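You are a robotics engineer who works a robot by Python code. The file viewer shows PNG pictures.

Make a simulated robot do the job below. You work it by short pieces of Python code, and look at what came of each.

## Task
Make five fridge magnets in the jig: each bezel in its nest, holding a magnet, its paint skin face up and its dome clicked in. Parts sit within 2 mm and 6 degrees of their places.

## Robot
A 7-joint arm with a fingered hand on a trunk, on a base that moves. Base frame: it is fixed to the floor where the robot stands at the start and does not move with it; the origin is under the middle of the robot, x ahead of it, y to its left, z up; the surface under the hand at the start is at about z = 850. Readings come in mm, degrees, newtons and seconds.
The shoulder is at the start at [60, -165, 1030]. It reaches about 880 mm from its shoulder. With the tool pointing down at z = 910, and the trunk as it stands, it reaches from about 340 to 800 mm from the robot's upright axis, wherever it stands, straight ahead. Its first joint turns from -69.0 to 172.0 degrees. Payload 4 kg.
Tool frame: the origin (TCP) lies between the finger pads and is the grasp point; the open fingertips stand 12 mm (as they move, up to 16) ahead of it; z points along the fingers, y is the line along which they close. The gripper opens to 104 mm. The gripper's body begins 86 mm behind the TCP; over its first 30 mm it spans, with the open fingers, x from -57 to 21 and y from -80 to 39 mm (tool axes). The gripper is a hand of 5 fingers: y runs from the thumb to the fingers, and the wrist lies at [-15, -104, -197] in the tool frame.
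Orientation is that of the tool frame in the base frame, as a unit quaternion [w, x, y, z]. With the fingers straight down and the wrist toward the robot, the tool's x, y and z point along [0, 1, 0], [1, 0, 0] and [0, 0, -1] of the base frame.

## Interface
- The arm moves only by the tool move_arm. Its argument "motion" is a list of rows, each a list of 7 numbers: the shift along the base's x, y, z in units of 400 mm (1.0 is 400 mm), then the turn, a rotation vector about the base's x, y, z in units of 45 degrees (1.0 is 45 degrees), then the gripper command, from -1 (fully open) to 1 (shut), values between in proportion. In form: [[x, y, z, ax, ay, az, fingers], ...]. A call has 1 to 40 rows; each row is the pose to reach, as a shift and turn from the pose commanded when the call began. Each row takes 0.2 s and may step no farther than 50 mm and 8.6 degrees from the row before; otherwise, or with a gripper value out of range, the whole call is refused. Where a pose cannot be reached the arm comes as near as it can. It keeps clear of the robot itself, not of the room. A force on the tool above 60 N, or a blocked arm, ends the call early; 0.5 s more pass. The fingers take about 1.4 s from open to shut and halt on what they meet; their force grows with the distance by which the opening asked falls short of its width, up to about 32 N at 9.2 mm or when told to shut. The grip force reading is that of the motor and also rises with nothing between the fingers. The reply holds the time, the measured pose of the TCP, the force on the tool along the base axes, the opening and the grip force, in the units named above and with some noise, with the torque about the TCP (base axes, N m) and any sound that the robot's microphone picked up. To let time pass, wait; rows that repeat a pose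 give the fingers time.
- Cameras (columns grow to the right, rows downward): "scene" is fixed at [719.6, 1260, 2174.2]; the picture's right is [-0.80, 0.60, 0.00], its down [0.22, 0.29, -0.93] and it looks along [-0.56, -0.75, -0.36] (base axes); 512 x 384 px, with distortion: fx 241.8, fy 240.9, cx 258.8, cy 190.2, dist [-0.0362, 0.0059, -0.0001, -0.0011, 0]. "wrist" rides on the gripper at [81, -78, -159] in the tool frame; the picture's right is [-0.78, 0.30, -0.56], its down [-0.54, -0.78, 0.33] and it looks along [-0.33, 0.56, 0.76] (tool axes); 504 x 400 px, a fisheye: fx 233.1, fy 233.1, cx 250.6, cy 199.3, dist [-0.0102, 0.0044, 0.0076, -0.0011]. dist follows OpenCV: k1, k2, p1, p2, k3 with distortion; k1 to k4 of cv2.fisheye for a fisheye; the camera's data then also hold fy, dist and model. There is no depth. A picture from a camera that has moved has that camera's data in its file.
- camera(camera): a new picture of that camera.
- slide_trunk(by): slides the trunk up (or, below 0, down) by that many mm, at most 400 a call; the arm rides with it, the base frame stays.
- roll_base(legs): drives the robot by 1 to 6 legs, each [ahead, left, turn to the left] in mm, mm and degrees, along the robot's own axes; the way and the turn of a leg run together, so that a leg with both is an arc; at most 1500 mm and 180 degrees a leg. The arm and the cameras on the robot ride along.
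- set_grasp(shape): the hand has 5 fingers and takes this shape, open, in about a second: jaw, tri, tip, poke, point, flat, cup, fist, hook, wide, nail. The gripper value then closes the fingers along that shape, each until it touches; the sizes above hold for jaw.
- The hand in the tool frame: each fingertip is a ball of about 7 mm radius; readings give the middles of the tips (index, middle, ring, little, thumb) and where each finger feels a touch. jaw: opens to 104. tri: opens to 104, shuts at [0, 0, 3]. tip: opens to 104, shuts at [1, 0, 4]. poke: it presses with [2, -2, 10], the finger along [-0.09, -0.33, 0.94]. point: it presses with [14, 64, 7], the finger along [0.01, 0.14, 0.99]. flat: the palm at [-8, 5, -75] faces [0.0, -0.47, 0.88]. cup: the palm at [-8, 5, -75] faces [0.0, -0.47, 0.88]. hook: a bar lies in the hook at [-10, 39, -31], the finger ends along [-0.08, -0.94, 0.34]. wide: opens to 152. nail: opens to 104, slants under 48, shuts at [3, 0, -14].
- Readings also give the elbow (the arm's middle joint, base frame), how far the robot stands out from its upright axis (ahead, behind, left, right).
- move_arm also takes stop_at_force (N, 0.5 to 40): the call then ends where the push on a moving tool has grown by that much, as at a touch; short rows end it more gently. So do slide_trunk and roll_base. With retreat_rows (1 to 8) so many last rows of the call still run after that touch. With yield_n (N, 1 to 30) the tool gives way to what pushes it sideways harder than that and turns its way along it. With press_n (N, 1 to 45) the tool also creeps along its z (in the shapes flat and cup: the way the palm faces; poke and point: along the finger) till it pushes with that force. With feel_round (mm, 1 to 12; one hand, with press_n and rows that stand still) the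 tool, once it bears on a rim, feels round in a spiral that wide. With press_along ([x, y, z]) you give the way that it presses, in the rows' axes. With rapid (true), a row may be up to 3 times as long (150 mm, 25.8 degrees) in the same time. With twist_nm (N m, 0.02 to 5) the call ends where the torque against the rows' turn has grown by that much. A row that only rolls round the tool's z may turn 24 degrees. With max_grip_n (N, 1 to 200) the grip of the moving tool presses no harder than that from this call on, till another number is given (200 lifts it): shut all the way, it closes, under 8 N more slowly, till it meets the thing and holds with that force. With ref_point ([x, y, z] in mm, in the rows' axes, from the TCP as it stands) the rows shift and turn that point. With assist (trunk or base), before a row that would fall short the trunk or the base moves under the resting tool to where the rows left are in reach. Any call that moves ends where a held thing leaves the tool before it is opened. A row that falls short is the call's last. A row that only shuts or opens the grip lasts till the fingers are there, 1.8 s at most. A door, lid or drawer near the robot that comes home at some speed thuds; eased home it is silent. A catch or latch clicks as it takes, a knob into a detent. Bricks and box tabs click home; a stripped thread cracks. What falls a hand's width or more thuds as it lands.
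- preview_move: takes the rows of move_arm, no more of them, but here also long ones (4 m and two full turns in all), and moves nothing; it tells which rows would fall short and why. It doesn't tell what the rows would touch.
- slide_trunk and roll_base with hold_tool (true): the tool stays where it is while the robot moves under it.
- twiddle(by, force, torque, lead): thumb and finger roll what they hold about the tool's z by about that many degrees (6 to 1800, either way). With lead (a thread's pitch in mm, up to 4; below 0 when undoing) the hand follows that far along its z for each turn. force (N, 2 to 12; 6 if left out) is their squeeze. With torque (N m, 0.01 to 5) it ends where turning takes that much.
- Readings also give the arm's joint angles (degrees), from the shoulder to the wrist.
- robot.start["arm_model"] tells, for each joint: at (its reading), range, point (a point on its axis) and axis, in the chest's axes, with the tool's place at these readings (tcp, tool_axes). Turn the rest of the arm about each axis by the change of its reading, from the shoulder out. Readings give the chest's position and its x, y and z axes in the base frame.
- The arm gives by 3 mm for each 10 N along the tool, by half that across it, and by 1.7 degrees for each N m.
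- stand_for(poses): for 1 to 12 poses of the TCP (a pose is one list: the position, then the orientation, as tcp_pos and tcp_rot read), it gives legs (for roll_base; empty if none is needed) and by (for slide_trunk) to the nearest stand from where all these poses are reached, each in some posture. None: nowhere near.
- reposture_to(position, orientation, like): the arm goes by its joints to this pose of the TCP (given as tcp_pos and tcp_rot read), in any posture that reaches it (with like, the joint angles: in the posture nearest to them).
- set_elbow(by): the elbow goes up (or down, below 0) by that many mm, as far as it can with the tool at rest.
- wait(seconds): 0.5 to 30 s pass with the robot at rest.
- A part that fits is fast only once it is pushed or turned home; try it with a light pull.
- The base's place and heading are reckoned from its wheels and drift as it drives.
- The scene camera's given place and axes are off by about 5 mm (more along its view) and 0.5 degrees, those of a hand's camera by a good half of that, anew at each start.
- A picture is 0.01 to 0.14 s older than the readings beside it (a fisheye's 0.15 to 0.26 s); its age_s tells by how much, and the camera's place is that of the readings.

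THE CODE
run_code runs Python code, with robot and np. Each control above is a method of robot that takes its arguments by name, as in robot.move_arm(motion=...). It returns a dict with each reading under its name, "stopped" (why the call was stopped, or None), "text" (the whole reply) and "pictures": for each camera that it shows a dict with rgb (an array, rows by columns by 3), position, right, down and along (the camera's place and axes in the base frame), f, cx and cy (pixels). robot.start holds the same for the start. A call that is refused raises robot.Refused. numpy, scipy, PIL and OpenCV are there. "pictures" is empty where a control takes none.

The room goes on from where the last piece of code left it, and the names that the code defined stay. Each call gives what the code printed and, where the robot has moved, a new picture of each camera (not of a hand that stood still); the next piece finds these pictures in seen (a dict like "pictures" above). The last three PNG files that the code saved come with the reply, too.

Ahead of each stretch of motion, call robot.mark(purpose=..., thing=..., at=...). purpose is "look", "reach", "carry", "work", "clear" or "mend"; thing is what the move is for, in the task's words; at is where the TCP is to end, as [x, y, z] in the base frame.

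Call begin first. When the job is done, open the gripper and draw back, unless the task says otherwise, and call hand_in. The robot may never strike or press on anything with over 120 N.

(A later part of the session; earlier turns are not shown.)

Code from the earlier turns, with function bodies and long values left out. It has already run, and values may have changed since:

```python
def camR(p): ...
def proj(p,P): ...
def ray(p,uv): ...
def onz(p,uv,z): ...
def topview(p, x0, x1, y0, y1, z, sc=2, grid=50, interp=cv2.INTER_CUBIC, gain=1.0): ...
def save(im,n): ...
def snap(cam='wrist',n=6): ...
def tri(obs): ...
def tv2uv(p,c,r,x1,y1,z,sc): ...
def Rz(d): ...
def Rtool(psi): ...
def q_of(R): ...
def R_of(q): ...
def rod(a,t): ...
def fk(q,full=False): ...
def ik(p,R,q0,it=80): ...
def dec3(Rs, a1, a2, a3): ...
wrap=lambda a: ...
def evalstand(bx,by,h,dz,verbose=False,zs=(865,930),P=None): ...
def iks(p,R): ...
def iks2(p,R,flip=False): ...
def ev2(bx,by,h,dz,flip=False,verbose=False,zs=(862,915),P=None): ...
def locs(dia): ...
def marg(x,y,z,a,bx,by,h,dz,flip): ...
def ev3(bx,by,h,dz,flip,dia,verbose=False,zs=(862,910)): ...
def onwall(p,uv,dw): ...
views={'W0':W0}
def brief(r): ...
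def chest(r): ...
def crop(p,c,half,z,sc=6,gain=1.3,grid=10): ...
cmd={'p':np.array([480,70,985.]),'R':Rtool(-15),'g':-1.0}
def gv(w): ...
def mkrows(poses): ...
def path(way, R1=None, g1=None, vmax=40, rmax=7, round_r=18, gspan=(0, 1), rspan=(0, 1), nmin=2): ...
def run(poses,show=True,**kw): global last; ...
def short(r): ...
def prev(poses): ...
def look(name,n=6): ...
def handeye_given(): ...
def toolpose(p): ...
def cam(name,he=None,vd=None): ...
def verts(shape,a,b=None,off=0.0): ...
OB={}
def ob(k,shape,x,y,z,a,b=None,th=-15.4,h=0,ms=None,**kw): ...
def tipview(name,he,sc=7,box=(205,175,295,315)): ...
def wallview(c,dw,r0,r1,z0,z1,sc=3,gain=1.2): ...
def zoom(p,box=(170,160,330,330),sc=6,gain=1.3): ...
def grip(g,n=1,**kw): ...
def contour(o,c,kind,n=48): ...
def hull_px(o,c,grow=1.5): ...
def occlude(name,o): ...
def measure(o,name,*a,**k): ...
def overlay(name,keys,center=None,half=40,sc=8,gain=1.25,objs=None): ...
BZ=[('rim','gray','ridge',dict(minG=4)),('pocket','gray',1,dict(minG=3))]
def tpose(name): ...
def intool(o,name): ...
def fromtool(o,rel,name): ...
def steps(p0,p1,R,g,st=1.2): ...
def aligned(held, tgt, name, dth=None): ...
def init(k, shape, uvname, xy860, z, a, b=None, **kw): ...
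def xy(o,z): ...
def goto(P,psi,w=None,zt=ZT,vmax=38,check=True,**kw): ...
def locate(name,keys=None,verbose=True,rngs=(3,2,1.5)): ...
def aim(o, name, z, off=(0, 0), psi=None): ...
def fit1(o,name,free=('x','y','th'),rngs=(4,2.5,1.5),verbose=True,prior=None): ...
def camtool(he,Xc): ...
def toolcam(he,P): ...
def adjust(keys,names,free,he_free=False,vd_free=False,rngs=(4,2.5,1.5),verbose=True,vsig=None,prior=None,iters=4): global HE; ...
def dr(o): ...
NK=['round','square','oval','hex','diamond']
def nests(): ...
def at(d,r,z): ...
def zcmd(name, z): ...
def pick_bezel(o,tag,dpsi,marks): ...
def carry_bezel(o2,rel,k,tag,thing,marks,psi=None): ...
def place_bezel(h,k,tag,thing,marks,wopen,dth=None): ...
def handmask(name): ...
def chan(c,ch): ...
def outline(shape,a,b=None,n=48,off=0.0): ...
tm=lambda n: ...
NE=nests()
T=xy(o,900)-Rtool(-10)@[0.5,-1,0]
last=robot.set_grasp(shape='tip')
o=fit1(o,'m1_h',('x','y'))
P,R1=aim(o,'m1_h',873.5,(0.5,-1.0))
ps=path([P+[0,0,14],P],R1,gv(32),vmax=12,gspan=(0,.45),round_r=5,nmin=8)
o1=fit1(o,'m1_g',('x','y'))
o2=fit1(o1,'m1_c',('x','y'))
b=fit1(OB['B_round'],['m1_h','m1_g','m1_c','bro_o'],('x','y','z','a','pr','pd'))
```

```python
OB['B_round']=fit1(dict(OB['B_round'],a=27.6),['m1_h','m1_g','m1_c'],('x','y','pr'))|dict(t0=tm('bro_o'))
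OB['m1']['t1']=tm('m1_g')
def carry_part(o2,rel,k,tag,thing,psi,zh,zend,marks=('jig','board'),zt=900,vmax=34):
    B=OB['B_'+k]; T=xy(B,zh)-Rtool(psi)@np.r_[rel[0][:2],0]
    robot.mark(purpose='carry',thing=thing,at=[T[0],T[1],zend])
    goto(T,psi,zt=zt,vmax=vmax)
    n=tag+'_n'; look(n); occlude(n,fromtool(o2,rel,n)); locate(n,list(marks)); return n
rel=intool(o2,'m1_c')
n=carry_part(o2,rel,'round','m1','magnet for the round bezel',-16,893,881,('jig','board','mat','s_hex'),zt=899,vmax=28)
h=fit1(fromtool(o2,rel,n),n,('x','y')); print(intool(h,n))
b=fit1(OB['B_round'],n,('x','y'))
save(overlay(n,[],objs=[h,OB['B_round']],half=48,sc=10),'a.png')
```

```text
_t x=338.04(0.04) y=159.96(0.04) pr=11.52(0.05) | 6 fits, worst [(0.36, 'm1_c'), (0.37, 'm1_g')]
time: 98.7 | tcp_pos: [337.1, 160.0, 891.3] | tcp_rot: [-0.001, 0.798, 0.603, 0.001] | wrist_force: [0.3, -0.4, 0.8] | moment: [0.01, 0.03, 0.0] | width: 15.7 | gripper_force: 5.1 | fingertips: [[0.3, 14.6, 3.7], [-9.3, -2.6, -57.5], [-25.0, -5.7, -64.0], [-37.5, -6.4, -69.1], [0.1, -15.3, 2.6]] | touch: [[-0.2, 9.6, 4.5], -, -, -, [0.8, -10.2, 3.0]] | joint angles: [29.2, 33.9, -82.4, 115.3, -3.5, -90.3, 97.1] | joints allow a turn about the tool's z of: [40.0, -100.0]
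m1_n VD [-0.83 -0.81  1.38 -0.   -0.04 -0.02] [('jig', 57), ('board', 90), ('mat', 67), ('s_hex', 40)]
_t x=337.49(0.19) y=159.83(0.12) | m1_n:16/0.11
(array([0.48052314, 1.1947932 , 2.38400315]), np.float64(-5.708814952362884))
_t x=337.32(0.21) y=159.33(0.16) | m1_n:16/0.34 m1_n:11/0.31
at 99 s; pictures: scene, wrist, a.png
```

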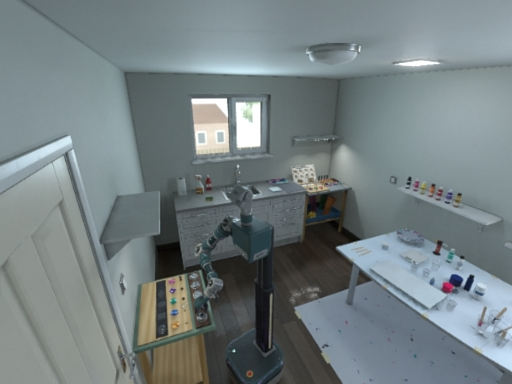

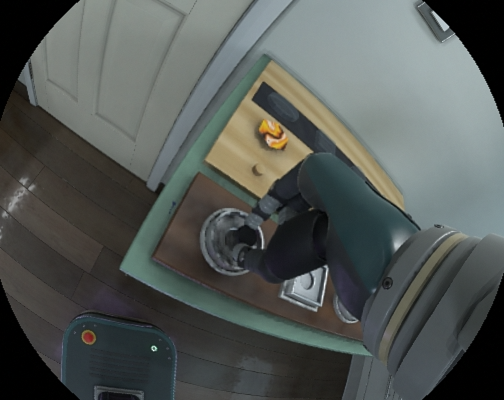

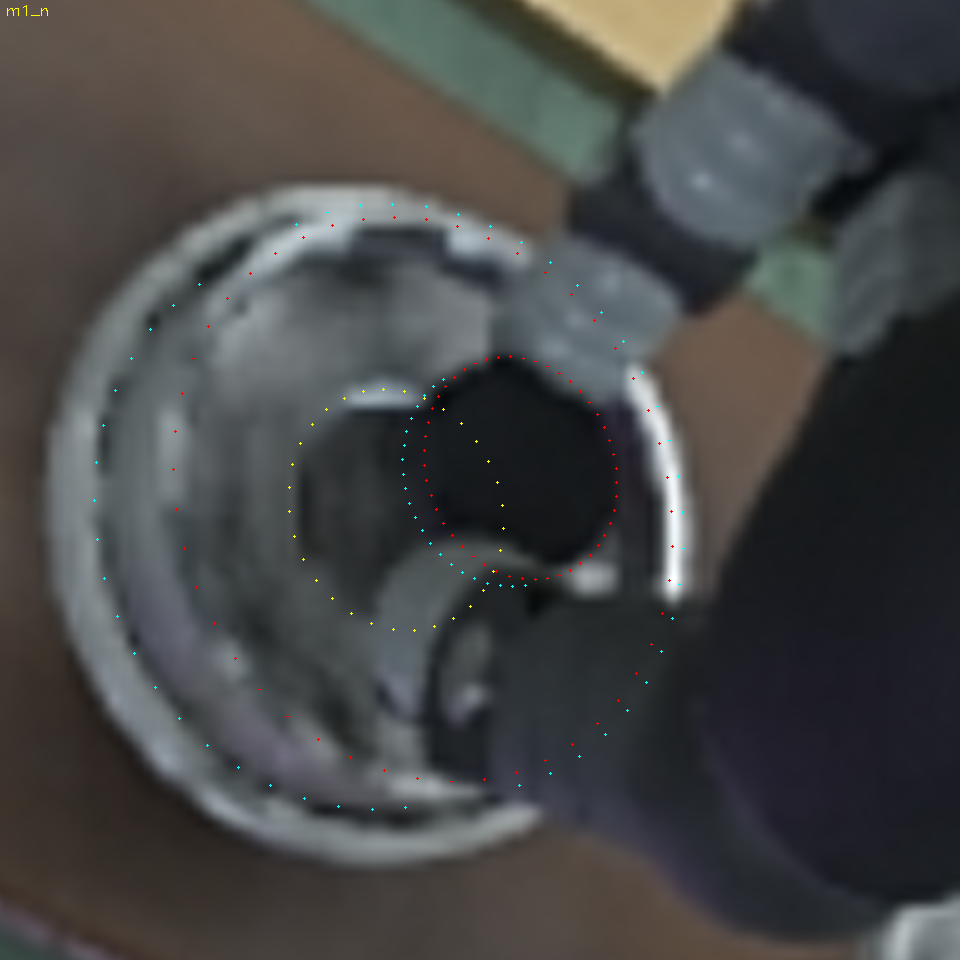

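```python
def lower(P,R1,zc,n0=4,over=2.0,st=1.3,f=1.5):
    # P: commanded xy; zc: commanded height at which a touch is expected
    z0=cmd['p'][2]
    ps=path([[P[0],P[1],z0-0.4*(z0-zc-3)],[P[0],P[1],zc+3]],R1,vmax=6,rspan=(0,.6),round_r=3)
    ps+=steps(ps[-1][0],np.array([P[0],P[1],zc-over]),R1,cmd['g'],st)
    r=run(ps,stop_at_force=f); cmd['p'][:2]=P[:2]; return r
def ztrue(n): return (views[n]['r']['tcp_pos'][2]+tpose(n)[0][2])/2
relh=(np.array([0.45,0.55,2.4]),0.0); h=fromtool(h,relh,n)
P,R1=aligned(h,OB['B_round'],n,0); print(P-cmd['p'])
lower(P,R1,cmd['p'][2]-ztrue(n)+881)
n='m1_p'; look(n); occlude(n,fromtool(h,relh,n)); locate(n,['jig','board','mat','s_hex']); h2=fromtool(h,relh,n); print(xy(h2,h2['z']),xy(OB['B_round'],0),tpose(n)[0])
print(intool(fit1(h2,n,('x','y')),n))
save(overlay(n,[],objs=[h2,OB['B_round']],half=48,sc=10),'a.png')
```

```text
[ 1.17086518 -0.01414609  0.        ]
time: 100.3 | tcp_pos: [338.2, 159.4, 884.8] | tcp_rot: [-0.001, 0.798, 0.603, 0.001] | wrist_force: [0.3, 0.1, 0.9] | moment: [0.0, 0.01, -0.01] | width: 16.2 | gripper_force: 5.1 | fingertips: [[0.3, 13.8, 3.5], [-9.3, -2.6, -57.5], [-25.0, -5.7, -64.0], [-37.5, -6.4, -69.1], [0.1, -15.3, 2.6]] | touch: [[1.4, 11.3, 5.5], -, -, -, [0.4, -9.6, 2.7]] | joint angles: [28.7, 33.8, -82.4, 113.9, -4.0, -89.0, 97.3] | joints allow a turn about the tool's z of: [70.0, -100.0] | stopped in row 5: the force on the tool changed by as much as was asked; the commanded pose now lies on the row's line, as far along as the tool got
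m1_p VD [0.81 0.18 0.96 0.07 0.   0.04] [('jig', 57), ('board', 90), ('mat', 76), ('s_hex', 38)]
[338.14249102 160.06391246 881.46234174] [338.0353497  159.96198511   0.        ] [337.49152682 159.76571686 883.86074225]
_t x=338.53(0.21) y=159.92(0.13) | m1_p:14/0.09
(array([0.41882597, 0.96124319, 2.398917  ]), np.float64(0.0))
at 100 s; pictures: scene, wrist, a.png
```

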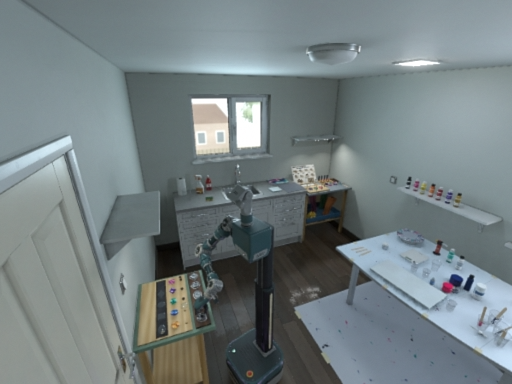

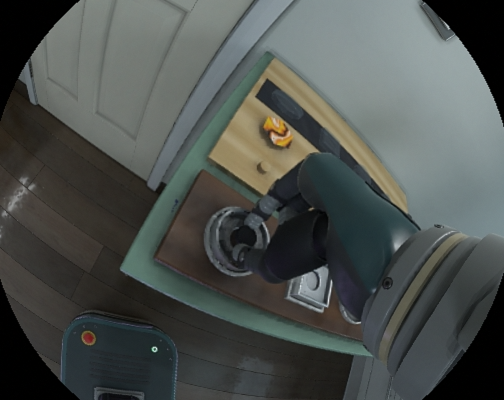

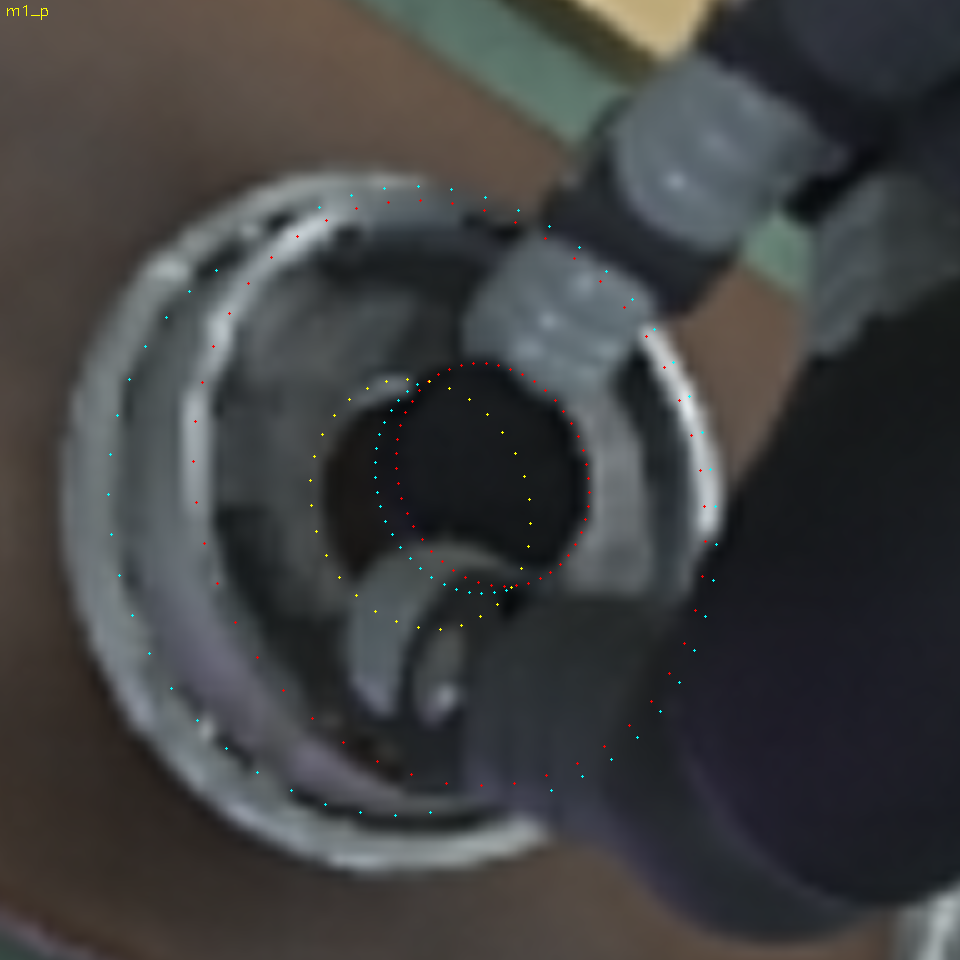

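```python
robot.mark(purpose='clear',thing='magnet for the round bezel',at=cmd['p'].tolist())
grip(gv(25))
n='m1_o'; look(n); locate(n,['jig','board','mat','s_hex'])
B=OB['B_round']; mm=dict(OB['m1'],x=B['x'],y=B['y'],z=869.6,h=0.1,t1=1e9)
save(overlay(n,[],objs=[mm,B],half=48,sc=10,gain=1.7),'a.png')
```

```text
time: 101.8 | tcp_pos: [336.9, 158.8, 884.6] | tcp_rot: [-0.001, 0.798, 0.603, 0.001] | wrist_force: [-0.4, -0.4, 2.4] | mean force: [0.03, -0.19, 1.68] | moment: [-0.01, 0.01, 0.0] | width: 27.6 | gripper_force: 4.8 | fingertips: [[-0.7, 17.9, 3.5], [-9.0, -4.5, -55.7], [-24.9, -6.9, -62.0], [-36.0, -7.0, -68.4], [0.0, -19.3, 1.2]] | touch: [[4.0, 25.5, 5.9], -, -, -, [3.7, -25.0, 7.0]] | joint angles: [28.7, 33.7, -82.4, 114.0, -4.0, -89.1, 97.3] | joints allow a turn about the tool's z of: [70.0, -100.0]
m1_o VD [ 0.69  0.11  0.7   0.05 -0.    0.04] [('jig', 55), ('board', 88), ('mat', 76), ('s_hex', 40)]
at 102 s; pictures: scene, wrist, a.png
```

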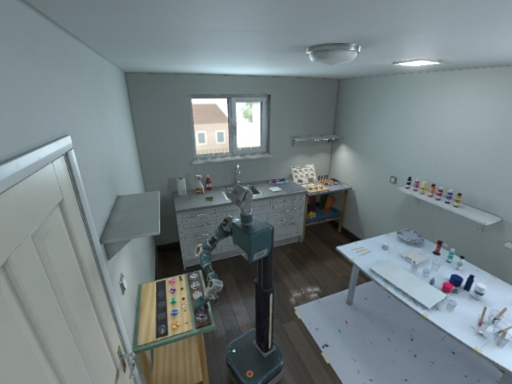

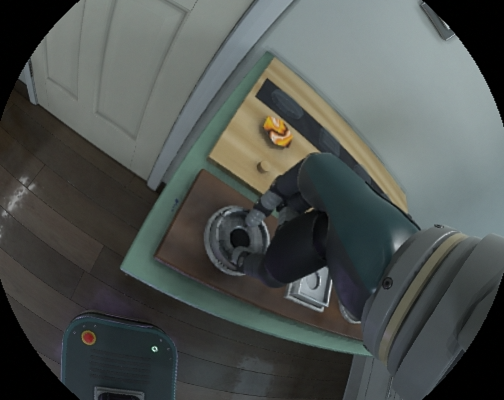

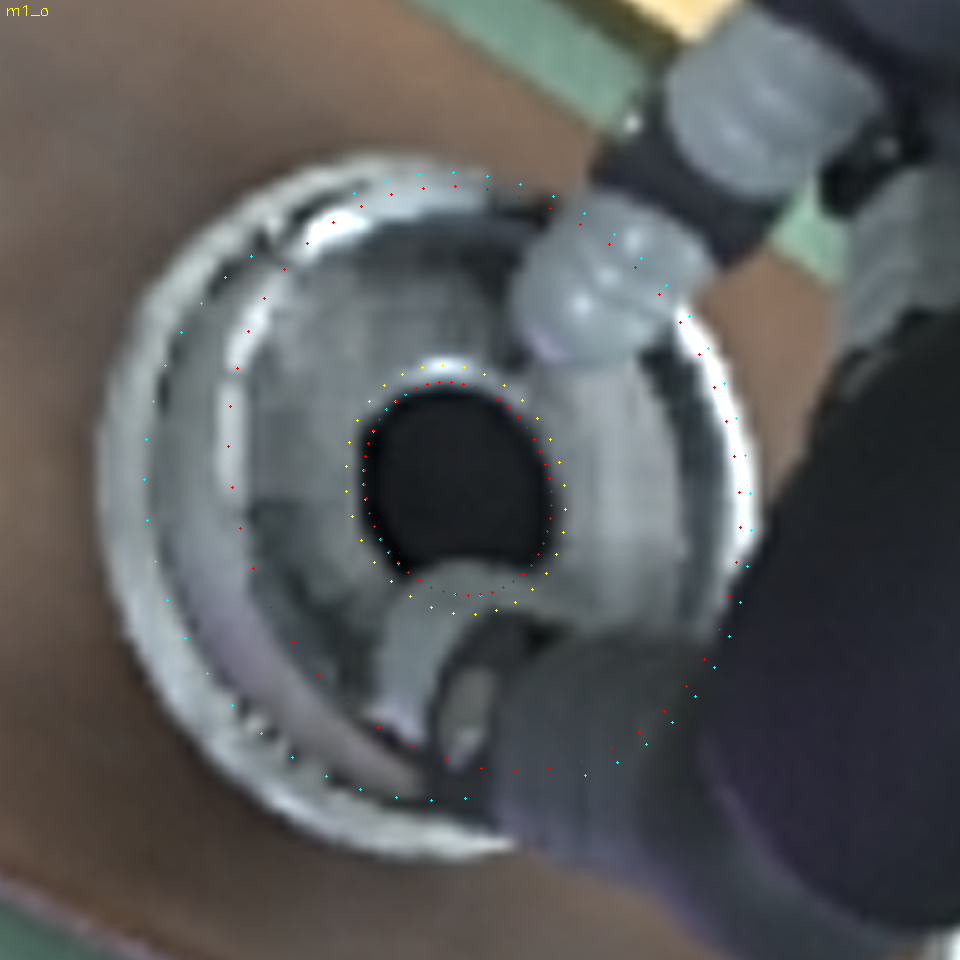

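```python
for k in NK: print(k,[(a,round(marg(NE[k]['x'],NE[k]['y'],885,a,-37.5,200,0,350,True)[0])) for a in(-106,-76,-61,-46,-16,14,29,44,74)])
grip(gv(18))
o=OB['m3']; psi=-35; T=xy(o,895)-Rtool(psi)@[0.4,0,0]
robot.mark(purpose='reach',thing='magnet for the square bezel',at=[T[0],T[1],872])
goto(T,psi,32,zt=902,vmax=34)
n='m3_h'; look(n); locate(n,['board','mat','jig']); o=fit1(o,n,('x','y')); print(intool(o,n))
save(overlay(n,[],objs=[o],half=75,sc=6),'a.png')
```

```text
round [(-106, 1), (-76, 5), (-61, 11), (-46, 17), (-16, 35), (14, 41), (29, 42), (44, 45), (74, 56)]
square [(-106, 10), (-76, 7), (-61, 13), (-46, 25), (-16, 33), (14, 33), (29, 36), (44, 40), (74, 52)]
oval [(-106, 6), (-76, 16), (-61, 27), (-46, 31), (-16, 29), (14, 34), (29, 37), (44, 41), (74, 50)]
hex [(-106, 10), (-76, 28), (-61, 32), (-46, 31), (-16, 34), (14, 34), (29, 37), (44, 39), (74, 41)]
diamond [(-106, 22), (-76, 38), (-61, 38), (-46, 38), (-16, 33), (14, 37), (29, 38), (44, 37), (74, 36)]
time: 102.6 | tcp_pos: [337.0, 159.7, 884.2] | tcp_rot: [-0.001, 0.798, 0.603, 0.001] | wrist_force: [0.8, 0.1, 0.0] | mean force: [0.32, -0.18, 0.35] | moment: [0.0, 0.02, -0.04] | width: 18.4 | gripper_force: 4.8 | fingertips: [[1.0, 12.7, 3.3], [-8.6, -4.8, -49.0], [-24.9, -7.6, -57.2], [-36.2, -8.3, -63.2], [-0.1, -13.8, 0.6]] | joint angles: [28.6, 33.7, -82.5, 114.0, -4.1, -89.1, 97.3] | joints allow a turn about the tool's z of: [70.0, -100.0] | stopped in row 1: the held thing left the tool; the commanded pose is now the measured one
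time: 106.0 | tcp_pos: [374.9, -57.4, 893.8] | tcp_rot: [-0.001, 0.885, 0.465, 0.001] | wrist_force: [-0.6, -0.2, -0.5] | moment: [0.0, -0.03, 0.02] | width: 32.5 | gripper_force: 0.1 | fingertips: [[-0.1, 22.5, 4.7], [-8.9, -4.2, -47.5], [-25.4, -7.1, -55.4], [-36.2, -7.7, -62.3], [-0.3, -23.4, 2.9]] | joint angles: [26.2, 60.0, -70.9, 114.2, 7.1, -74.6, 104.3] | joints allow a turn about the tool's z of: [90.0, -70.0]
m3_h VD [ 0.05 -0.04 -0.68  0.13  0.02  0.03] [('board', 113), ('mat', 113), ('jig', 82)]
_t x=376.77(0.10) y=-58.32(0.10) | m3_h:37/0.20
(array([-0.26243783,  1.36207939, 24.11417121]), np.float64(19.158346635545676))
at 106 s; pictures: scene, wrist, a.png
```

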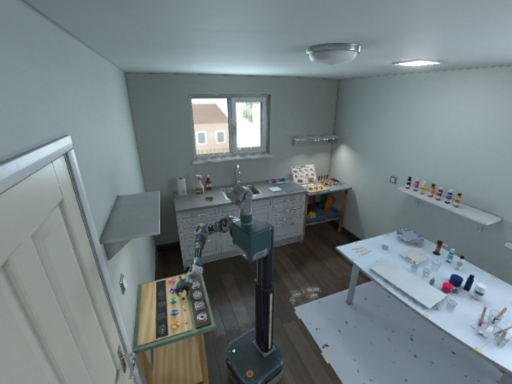

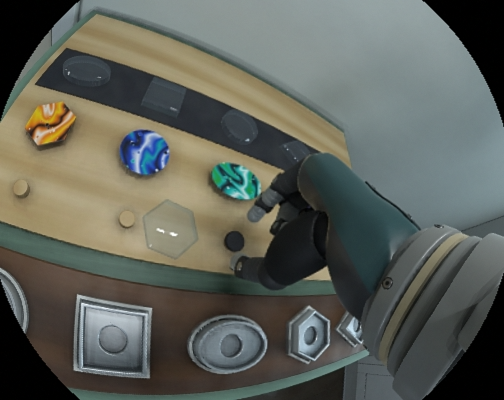

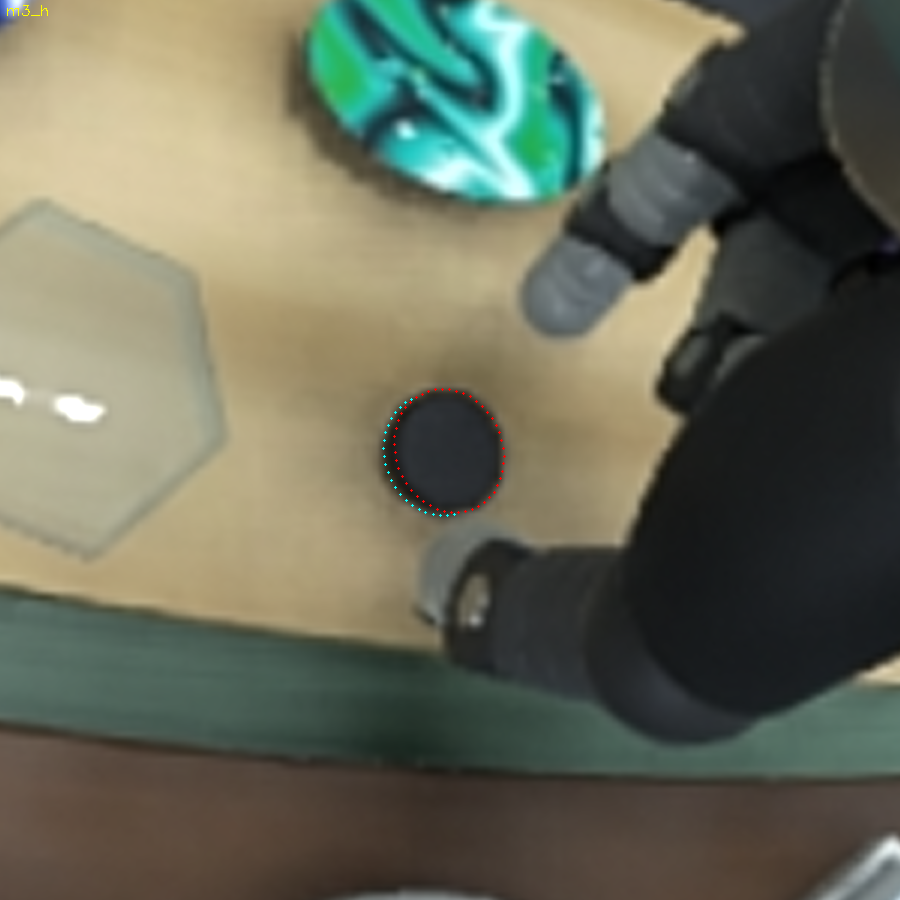

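```python
def pick_mag(o,tag,marks=('board','mat','jig')):
    P,R1=aim(o,tag+'_h',zcmd(tag+'_h',872.8),(0.3,0.0)); print('corr',(P-cmd['p']).round(2))
    run(path([P+[0,0,10],P],R1,vmax=10,round_r=5),stop_at_force=3)
    n=tag+'_g'; look(n,4); locate(n,list(marks)); o1=fit1(o,n,('x','y')); rel=intool(o1,n); print(rel)
    assert abs(rel[0][0]-.3)<2.2 and abs(rel[0][1])<4 and not last['stopped'] and -0.5<rel[0][2]<5
    grip(1.0,max_grip_n=5)
    n=tag+'_c'; look(n); locate(n,list(marks)); o2=fit1(o1,n,('x','y')); rel=intool(o2,n); print(rel)
    assert 13<last['width']<21 and last['gripper_force']>3.5
    return o2,rel
o2,rel=pick_mag(o,'m3'); OB['m3']['t1']=tm('m3_g')
def fitB(k,ns,free=('x','y','th')):
    o=OB['B_'+k]; o.update(fit1(dict(o,ms=[('rim','gray','ridge',dict(minG=4))],t0=-1),ns,free,rngs=(2.5,1.5)),ms=BZ,t0=o.get('t0',-1)); print('   off nest',k,round(o['x']-NE[k]['x'],2),round(o['y']-NE[k]['y'],2))
for k in('square','oval','hex'): OB['B_'+k].update(NE[k]); fitB(k,['m3_h','m3_g','m3_c'])
save(np.hstack([overlay('m3_h',['B_'+k],half=48,sc=5) for k in('square','oval','hex')]),'b.png')
n=carry_part(o2,rel,'square','m3','magnet for the square bezel',-46,894,884,('jig','board','mat','s_hex'),zt=899,vmax=28)
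h=fit1(fromtool(o2,rel,n),n,('x','y')); print(intool(h,n),h['x']-OB['B_square']['x'],h['y']-OB['B_square']['y'])
save(overlay(n,[],objs=[h,OB['B_square']],half=48,sc=9),'a.png')
```

```text
corr [  0.83  -1.1  -21.6 ]
time: 107.4 | tcp_pos: [376.6, -59.1, 874.8] | tcp_rot: [-0.001, 0.885, 0.465, 0.001] | wrist_force: [0.0, 0.4, -0.3] | moment: [0.0, -0.02, -0.03] | width: 32.5 | gripper_force: 0.1 | fingertips: [[-0.1, 22.5, 4.7], [-8.9, -4.2, -47.5], [-25.4, -7.1, -55.4], [-36.2, -7.7, -62.3], [-0.3, -23.4, 2.9]] | joint angles: [26.6, 58.6, -73.0, 110.7, 5.8, -72.3, 105.7] | joints allow a turn about the tool's z of: [100.0, -70.0]
m3_g VD [ 0.67  0.27  1.86  0.03 -0.04  0.13] [('board', 106), ('mat', 119), ('jig', 56)]
_t x=376.81(0.09) y=-58.21(0.09) | m3_g:39/0.10
(array([-0.32759323, -0.89293909,  5.42346494]), np.float64(19.171355366185466))
Traceback (most recent call last):
  File "code55", line 11, in <module>
    o2,rel=pick_mag(o,'m3'); OB['m3']['t1']=tm('m3_g')
           ~~~~~~~~^^^^^^^^
  File "code55", line 6, in pick_mag
    assert abs(rel[0][0]-.3)<2.2 and abs(rel[0][1])<4 and not last['stopped'] and -0.5<rel[0][2]<5
           ^^^^^^^^^^^^^^^^^^^^^^^^^^^^^^^^^^^^^^^^^^^^^^^^^^^^^^^^^^^^^^^^^^^^^^^^^^^^^^^^^^^^^^^
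AssertionError
at 107 s; pictures: scene, wrist
```

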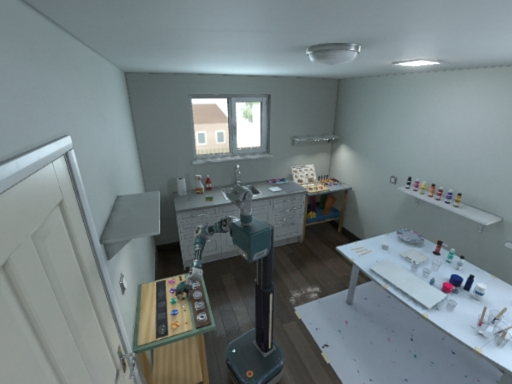

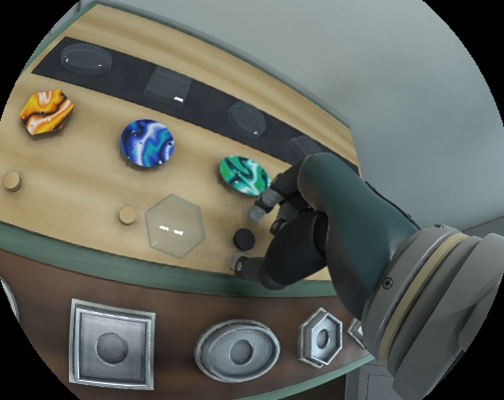

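```python
P=cmd['p']-[0,0,2.5]
run([(P,cmd['R'],cmd['g']),(P,cmd['R'],cmd['g']),(P,cmd['R'],1.0)],max_grip_n=5)
n='m3_c'; look(n); locate(n,['board','mat','jig']); o2=fit1(o,n,('x','y')); rel=intool(o2,n); print(rel); OB['m3']['t1']=tm('m3_g')
assert 13<last['width']<21 and last['gripper_force']>3.5
def fitB(k,ns,free=('x','y','th')):
    o=OB['B_'+k]; o.update(fit1(dict(o,ms=[('rim','gray','ridge',dict(minG=4))],t0=-1),ns,free,rngs=(2.5,1.5)),ms=BZ,t0=o.get('t0',-1)); print('   off nest',k,round(o['x']-NE[k]['x'],2),round(o['y']-NE[k]['y'],2))
for k in('square','oval','hex'): OB['B_'+k].update(NE[k]); fitB(k,['m3_h','m3_g','m3_c'])
save(np.hstack([overlay('m3_h',['B_'+k],half=48,sc=5) for k in('square','oval','hex')]),'b.png')
n=carry_part(o2,rel,'square','m3','magnet for the square bezel',-46,894,884,('jig','board','mat','s_hex'),zt=899,vmax=28)
h=fit1(fromtool(o2,rel,n),n,('x','y')); print(intool(h,n),h['x']-OB['B_square']['x'],h['y']-OB['B_square']['y'])
save(overlay(n,[],objs=[h,OB['B_square']],half=48,sc=9),'a.png')
```

```text
time: 109.4 | tcp_pos: [376.4, -60.1, 871.6] | tcp_rot: [0.0, 0.885, 0.465, 0.002] | wrist_force: [1.0, -0.5, 2.6] | mean force: [0.4, -0.24, 2.23] | moment: [-0.03, -0.08, -0.01] | width: 10.8 | gripper_force: 5.5 | fingertips: [[-0.4, 14.2, 5.0], [-8.0, -4.1, -52.2], [-24.9, -8.0, -60.7], [-36.3, -7.5, -66.2], [-0.1, -15.9, 3.0]] | touch: [[0.4, 12.0, 7.8], -, -, -, [0.2, -9.4, 2.5]] | joint angles: [26.3, 58.4, -73.0, 110.3, 5.4, -72.1, 105.9] | joints allow a turn about the tool's z of: [100.0, -70.0]
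m3_c VD [-0.1  -0.49 -0.09  0.07  0.06 -0.03] [('board', 104), ('mat', 117), ('jig', 55)]
_t x=377.85(0.17) y=-59.08(0.13) | m3_c:22/0.15
(array([0.16528036, 0.45685287, 1.33849118]), np.float64(19.154625349610384))
Traceback (most recent call last):
  File "code56", line 5, in <module>
    assert 13<last['width']<21 and last['gripper_force']>3.5
           ^^^^^^^^^^^^^^^^^^^^^^^^^^^^^^^^^^^^^^^^^^^^^^^^^
AssertionError
at 109 s; pictures: scene, wrist
```

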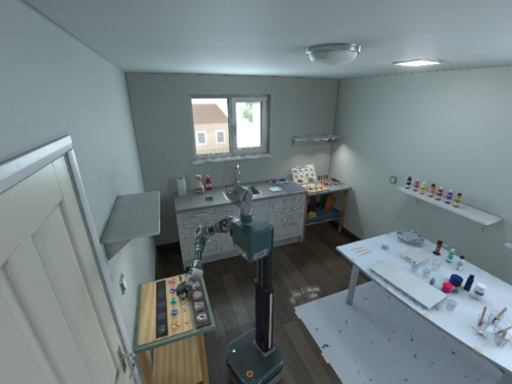

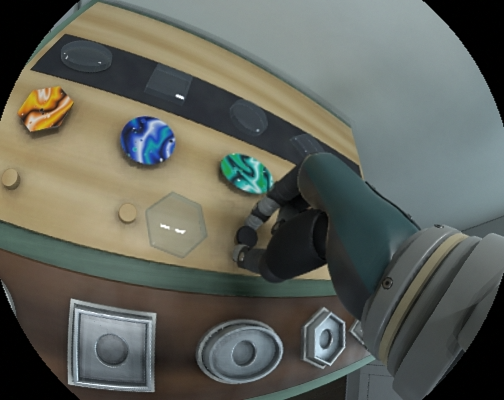

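```python
def fitB(k,ns,free=('x','y','th')):
    o=OB['B_'+k]; o.update(fit1(dict(o,ms=[('rim','gray','ridge',dict(minG=4))],t0=-1),ns,free,rngs=(2.5,1.5)),ms=BZ,t0=o.get('t0',-1)); print('   off nest',k,round(o['x']-NE[k]['x'],2),round(o['y']-NE[k]['y'],2))
for k in('square','oval','hex'): OB['B_'+k].update(NE[k]); fitB(k,['m3_h','m3_g','m3_c'])
save(np.hstack([overlay('m3_h',['B_'+k],half=48,sc=5) for k in('square','oval','hex')]),'b.png')
n=carry_part(o2,rel,'square','m3','magnet for the square bezel',-46,894,884,('jig','board','mat','s_hex'),zt=899,vmax=28)
h=fit1(fromtool(o2,rel,n),n,('x','y')); print(intool(h,n),h['x']-OB['B_square']['x'],h['y']-OB['B_square']['y'])
save(np.hstack([overlay('m3_c',[],objs=[o2],half=48,sc=7),overlay(n,[],objs=[h,OB['B_square']],half=48,sc=7)]),'a.png')
```

```text
_t x=311.19(0.05) y=63.03(0.05) th=-15.12(0.17) | m3_h:48/0.19 m3_g:48/0.11 m3_c:48/0.21
   off nest square 0.66 -1.06
_t x=283.19(0.08) y=-32.14(0.10) th=-17.88(0.49) | m3_h:40/0.45 m3_g:36/0.41 m3_c:43/0.56
   off nest oval 0.05 -0.28
_t x=255.22(0.10) y=-128.68(0.12) th=-15.06(0.61) | m3_h:43/0.19 m3_g:40/0.19 m3_c:37/0.18
   off nest hex -0.53 -0.88
time: 111.5 | tcp_pos: [311.5, 62.1, 894.1] | tcp_rot: [-0.003, 0.926, 0.377, 0.002] | wrist_force: [0.2, -0.1, -0.5] | moment: [-0.02, -0.02, 0.04] | width: 10.7 | gripper_force: 4.9 | fingertips: [[-0.4, 14.2, 5.0], [-7.5, -2.6, -57.0], [-24.3, -4.6, -63.7], [-36.4, -5.8, -69.6], [-0.1, -15.9, 3.0]] | touch: [[-0.4, 9.0, 4.7], -, -, -, [0.3, -10.0, 2.5]] | joint angles: [22.1, 41.1, -74.5, 119.1, -0.8, -102.7, 116.8] | joints allow a turn about the tool's z of: [20.0, -120.0]
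m3_n VD [ 0.99 -0.49  3.36 -0.02 -0.07  0.14] [('jig', 62), ('board', 121), ('mat', 168), ('s_hex', 45)]
_t x=313.09(0.17) y=63.45(0.15) | m3_n:21/0.11
(array([0.07040617, 0.36857834, 1.33837473]), np.float64(19.154625349610384)) 1.8984981759919037 0.41669907343109713
at 112 s; pictures: scene, wrist, b.png, a.png
```

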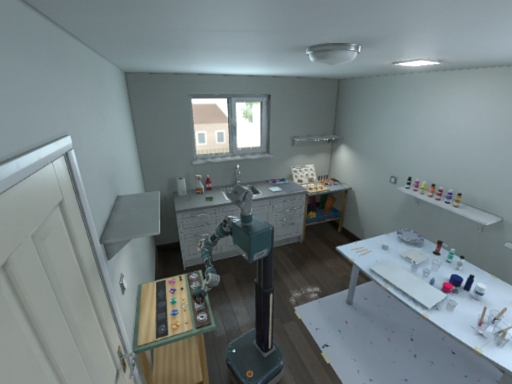

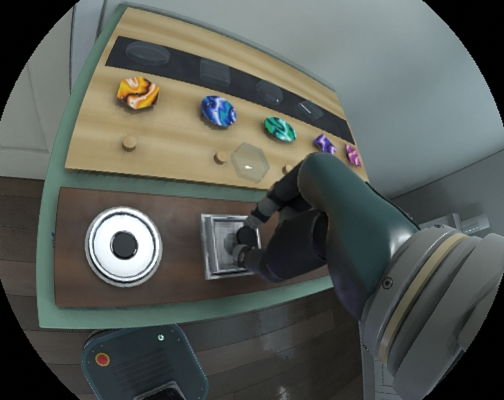

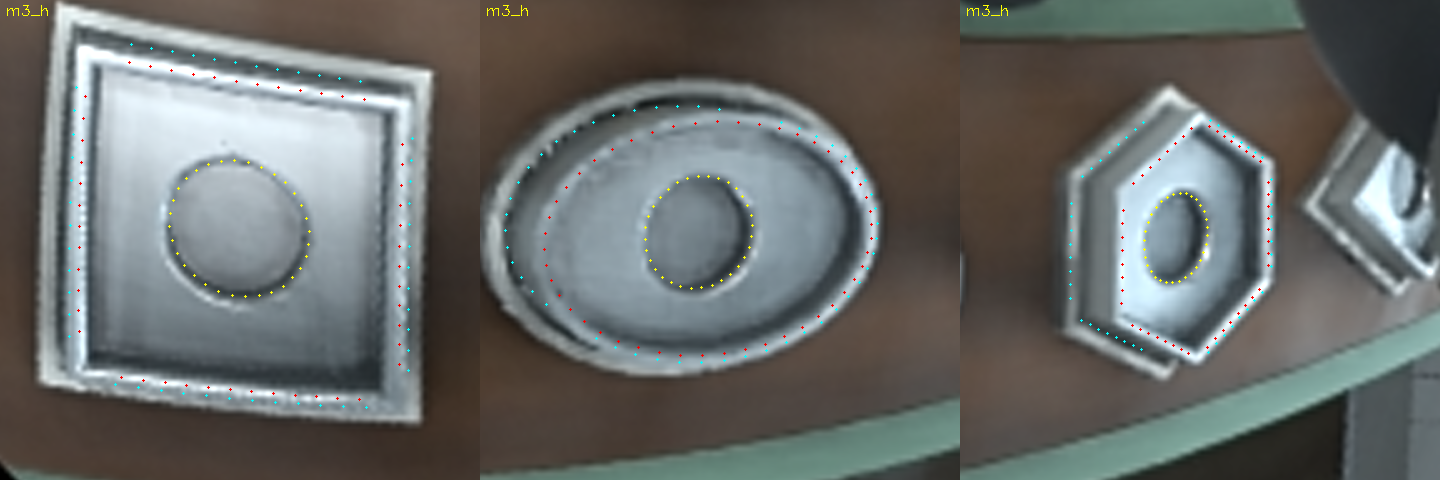

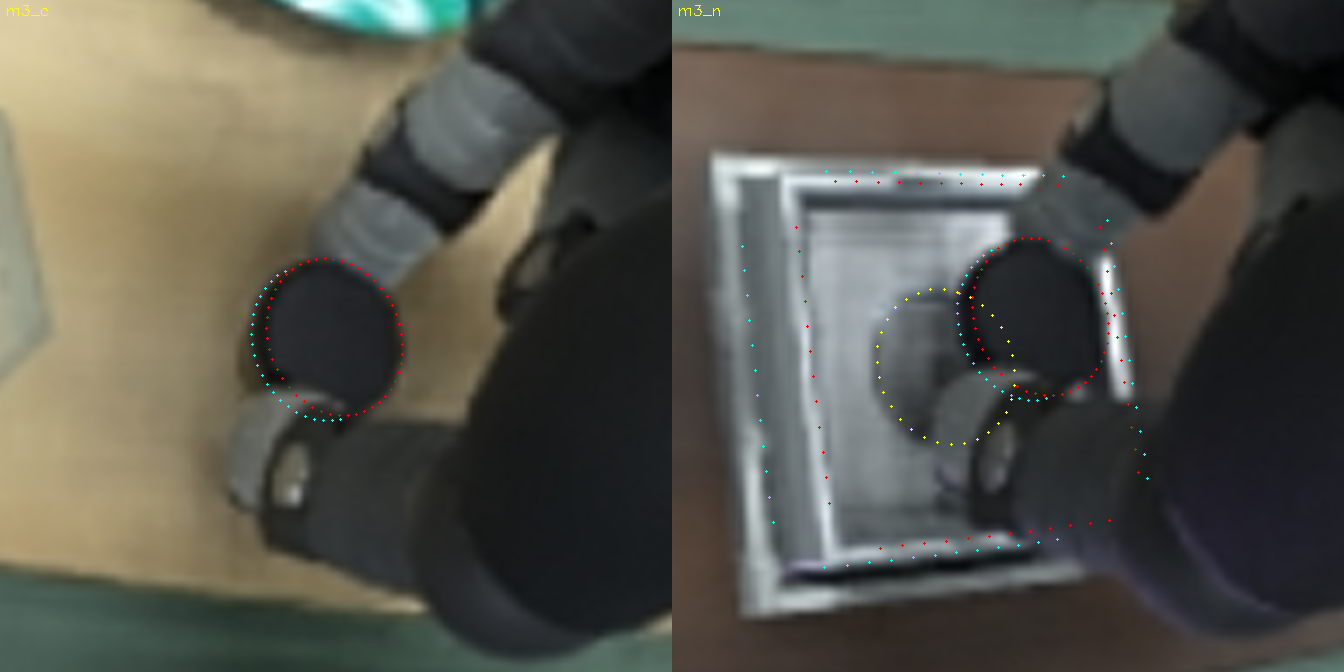

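```python
def drop_mag(h,relh,k,tag,thing,marks,zrel=884.3,w=22):
    n=tag+'_n'; B=OB['B_'+k]; h=fromtool(h,relh,n); P,R1=aligned(h,B,n,0); print('corr',(P-cmd['p']).round(2))
    zc=cmd['p'][2]-ztrue(n)+zrel; z0=cmd['p'][2]
    ps=path([[P[0],P[1],z0-.4*(z0-zc)],[P[0],P[1],zc]],R1,vmax=3.5,round_r=3)
    run(ps,stop_at_force=2); cmd['p'][:2]=P[:2]
    for it in range(3):
        n=tag+'_p%d'%it; look(n); occlude(n,fromtool(h,relh,n)); locate(n,list(marks)); h2=fromtool(h,relh,n)
        chk=intool(fit1(h2,n,('x','y'),verbose=False),n)[0]
        e=np.array([h2['x']-B['x'],h2['y']-B['y']]); print('err',e.round(2),'tcp z',ztrue(n).round(1),'in hand',chk.round(2))
        assert np.hypot(*(chk-relh[0])[:2])<1.5
        dz=max(0,ztrue(n)-zrel-0.8) if not last['stopped'] else 0
        if np.hypot(*e)<0.9 and dz<1.5: break
        assert it<2
        P=cmd['p']-[e[0],e[1],dz]; run([(P,R1,1.0)]*2,stop_at_force=2); cmd['p'][:2]=P[:2]
    robot.mark(purpose='clear',thing=thing,at=cmd['p'].tolist())
    grip(gv(w)); n=tag+'_o'; look(n); locate(n,list(marks))
    mm=dict(OB['m1'],x=B['x'],y=B['y'],z=869.6,h=0.1,t1=1e9)
    save(overlay(n,[],objs=[mm,B],half=45,sc=9,gain=1.6),'a.png')
drop_mag(h,(np.array([0.1,0.1,1.4]),0.),'square','m3','magnet for the square bezel',('jig','board','mat','s_hex'))
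```

```text
corr [-1.73 -0.63  0.  ]
time: 113.2 | tcp_pos: [309.4, 63.1, 884.5] | tcp_rot: [-0.003, 0.926, 0.377, 0.002] | wrist_force: [-0.8, 0.9, 0.5] | moment: [0.02, -0.05, 0.02] | width: 10.8 | gripper_force: 5.1 | fingertips: [[-0.4, 12.7, 5.2], [-7.5, -2.6, -57.0], [-24.3, -4.6, -63.7], [-36.4, -5.8, -69.6], [1.4, -15.4, 3.3]] | touch: [[0.9, 9.6, 5.5], -, -, -, [1.0, -11.0, 2.7]] | joint angles: [22.2, 41.2, -75.8, 117.9, -1.2, -101.4, 118.0] | joints allow a turn about the tool's z of: [50.0, -120.0] | stopped in row 5: the force on the tool changed by as much as was asked; the commanded pose now lies on the row's line, as far along as the tool got
m3_p0 VD [-0.31 -0.2   1.15  0.01  0.03  0.05] [('jig', 64), ('board', 119), ('mat', 168), ('s_hex', 43)]
err [-1.09  1.02] tcp z 884.5 in hand [ 0.81 -0.16  1.41]
time: 113.8 | tcp_pos: [310.5, 62.4, 885.2] | tcp_rot: [-0.004, 0.926, 0.377, 0.002] | wrist_force: [0.0, 0.5, 1.2] | moment: [0.0, -0.03, -0.01] | width: 10.7 | gripper_force: 5.1 | fingertips: [[-0.4, 12.7, 5.2], [-7.5, -2.6, -57.0], [-24.3, -4.6, -63.7], [-36.4, -5.8, -69.6], [1.4, -15.4, 3.3]] | touch: [[0.7, 9.5, 7.0], -, -, -, [1.1, -10.9, 2.7]] | joint angles: [22.2, 41.3, -75.7, 117.9, -1.0, -101.3, 117.9] | joints allow a turn about the tool's z of: [50.0, -120.0]
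m3_p1 VD [-0.32 -0.12  0.16  0.07  0.04  0.03] [('jig', 62), ('board', 119), ('mat', 168), ('s_hex', 43)]
err [-1.16  0.78] tcp z 884.9 in hand [ 0.79 -0.16  1.41]
time: 114.4 | tcp_pos: [311.5, 61.6, 885.6] | tcp_rot: [-0.003, 0.926, 0.377, 0.002] | wrist_force: [0.1, 0.0, -0.1] | moment: [0.01, -0.02, 0.01] | width: 10.0 | gripper_force: 5.1 | fingertips: [[-0.4, 12.7, 5.2], [-7.5, -2.6, -57.0], [-24.3, -4.6, -63.7], [-36.4, -5.8, -69.6], [-0.8, -16.2, 3.0]] | touch: [[0.3, 9.7, 6.2], -, -, -, [-0.1, -11.6, 3.7]] | joint angles: [22.3, 41.3, -75.5, 117.7, -0.9, -101.2, 117.8] | joints allow a turn about the tool's z of: [50.0, -120.0]
m3_p2 VD [-0.59  0.43  0.19  0.03  0.01 -0.02] [('jig', 63), ('board', 119), ('mat', 168), ('s_hex', 46)]
err [ 0.4  -0.41] tcp z 885.2 in hand [0.21 0.01 1.4 ]
time: 116.0 | tcp_pos: [311.4, 61.1, 885.9] | tcp_rot: [-0.003, 0.926, 0.377, 0.002] | wrist_force: [0.6, -0.1, 1.2] | mean force: [-0.88, 0.17, 1.83] | moment: [-0.02, -0.03, 0.03] | width: 24.0 | gripper_force: 4.9 | fingertips: [[1.5, 16.3, 2.2], [-9.1, -2.7, -48.1], [-25.1, -7.1, -56.6], [-36.7, -7.9, -64.6], [-0.1, -16.1, 2.9]] | joint angles: [22.3, 41.4, -75.5, 117.8, -0.9, -101.1, 117.7] | joints allow a turn about the tool's z of: [50.0, -120.0]
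m3_o VD [-0.36  0.22 -0.02  0.11  0.03  0.08] [('jig', 58), ('board', 119), ('mat', 168), ('s_hex', 45)]
at 116 s; pictures: scene, wrist, a.png
```

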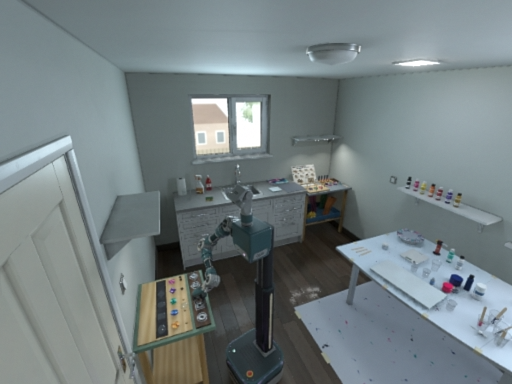

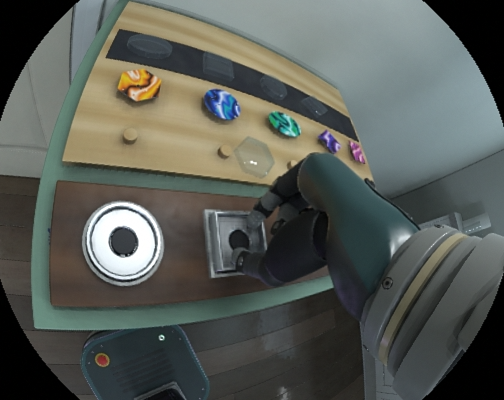

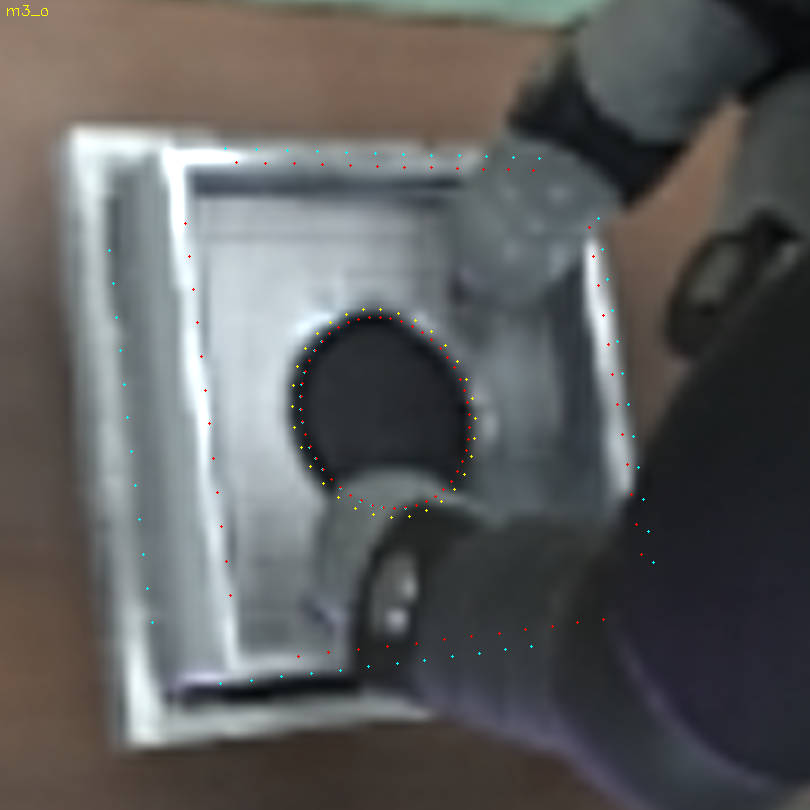

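```python
def hover_mag(key,psi,thing,marks=('board','mat','jig')):
    o=OB[key]; T=xy(o,894)-Rtool(psi)@[0.3,0,0]
    robot.mark(purpose='reach',thing=thing,at=[T[0],T[1],873])
    goto(T,psi,32,zt=903,vmax=34)
    n=key+'_h'; look(n); locate(n,list(marks)); o=fit1(o,n,('x','y')); print(intool(o,n)); return o
o=hover_mag('m4',-50,'magnet for the oval bezel')
save(overlay('m4_h',[],objs=[o],half=60,sc=6),'a.png')
save(overlay('m4_h',['B_square'],half=50,sc=7),'b.png')
```

```text
time: 118.7 | tcp_pos: [349.6, -154.3, 894.3] | tcp_rot: [-0.001, 0.939, 0.344, -0.001] | wrist_force: [-0.2, 0.3, 0.3] | moment: [-0.03, 0.03, 0.01] | width: 28.2 | gripper_force: 0.0 | fingertips: [[-0.8, 22.5, 4.2], [-9.2, -3.1, -46.4], [-23.7, -6.7, -54.6], [-36.1, -8.4, -62.0], [0.4, -23.8, 2.6]] | joint angles: [20.4, 69.4, -65.6, 112.3, 12.0, -71.8, 113.8] | joints allow a turn about the tool's z of: [100.0, -70.0]
m4_h VD [ 0.62 -0.48  1.27  0.14 -0.07  0.03] [('board', 83), ('mat', 113), ('jig', 50)]
_t x=349.07(0.10) y=-154.77(0.09) | m4_h:35/0.09
(array([-0.94779413,  0.68959086, 24.44939663]), np.float64(33.58010934698751))
at 119 s; pictures: scene, wrist, a.png, b.png
```

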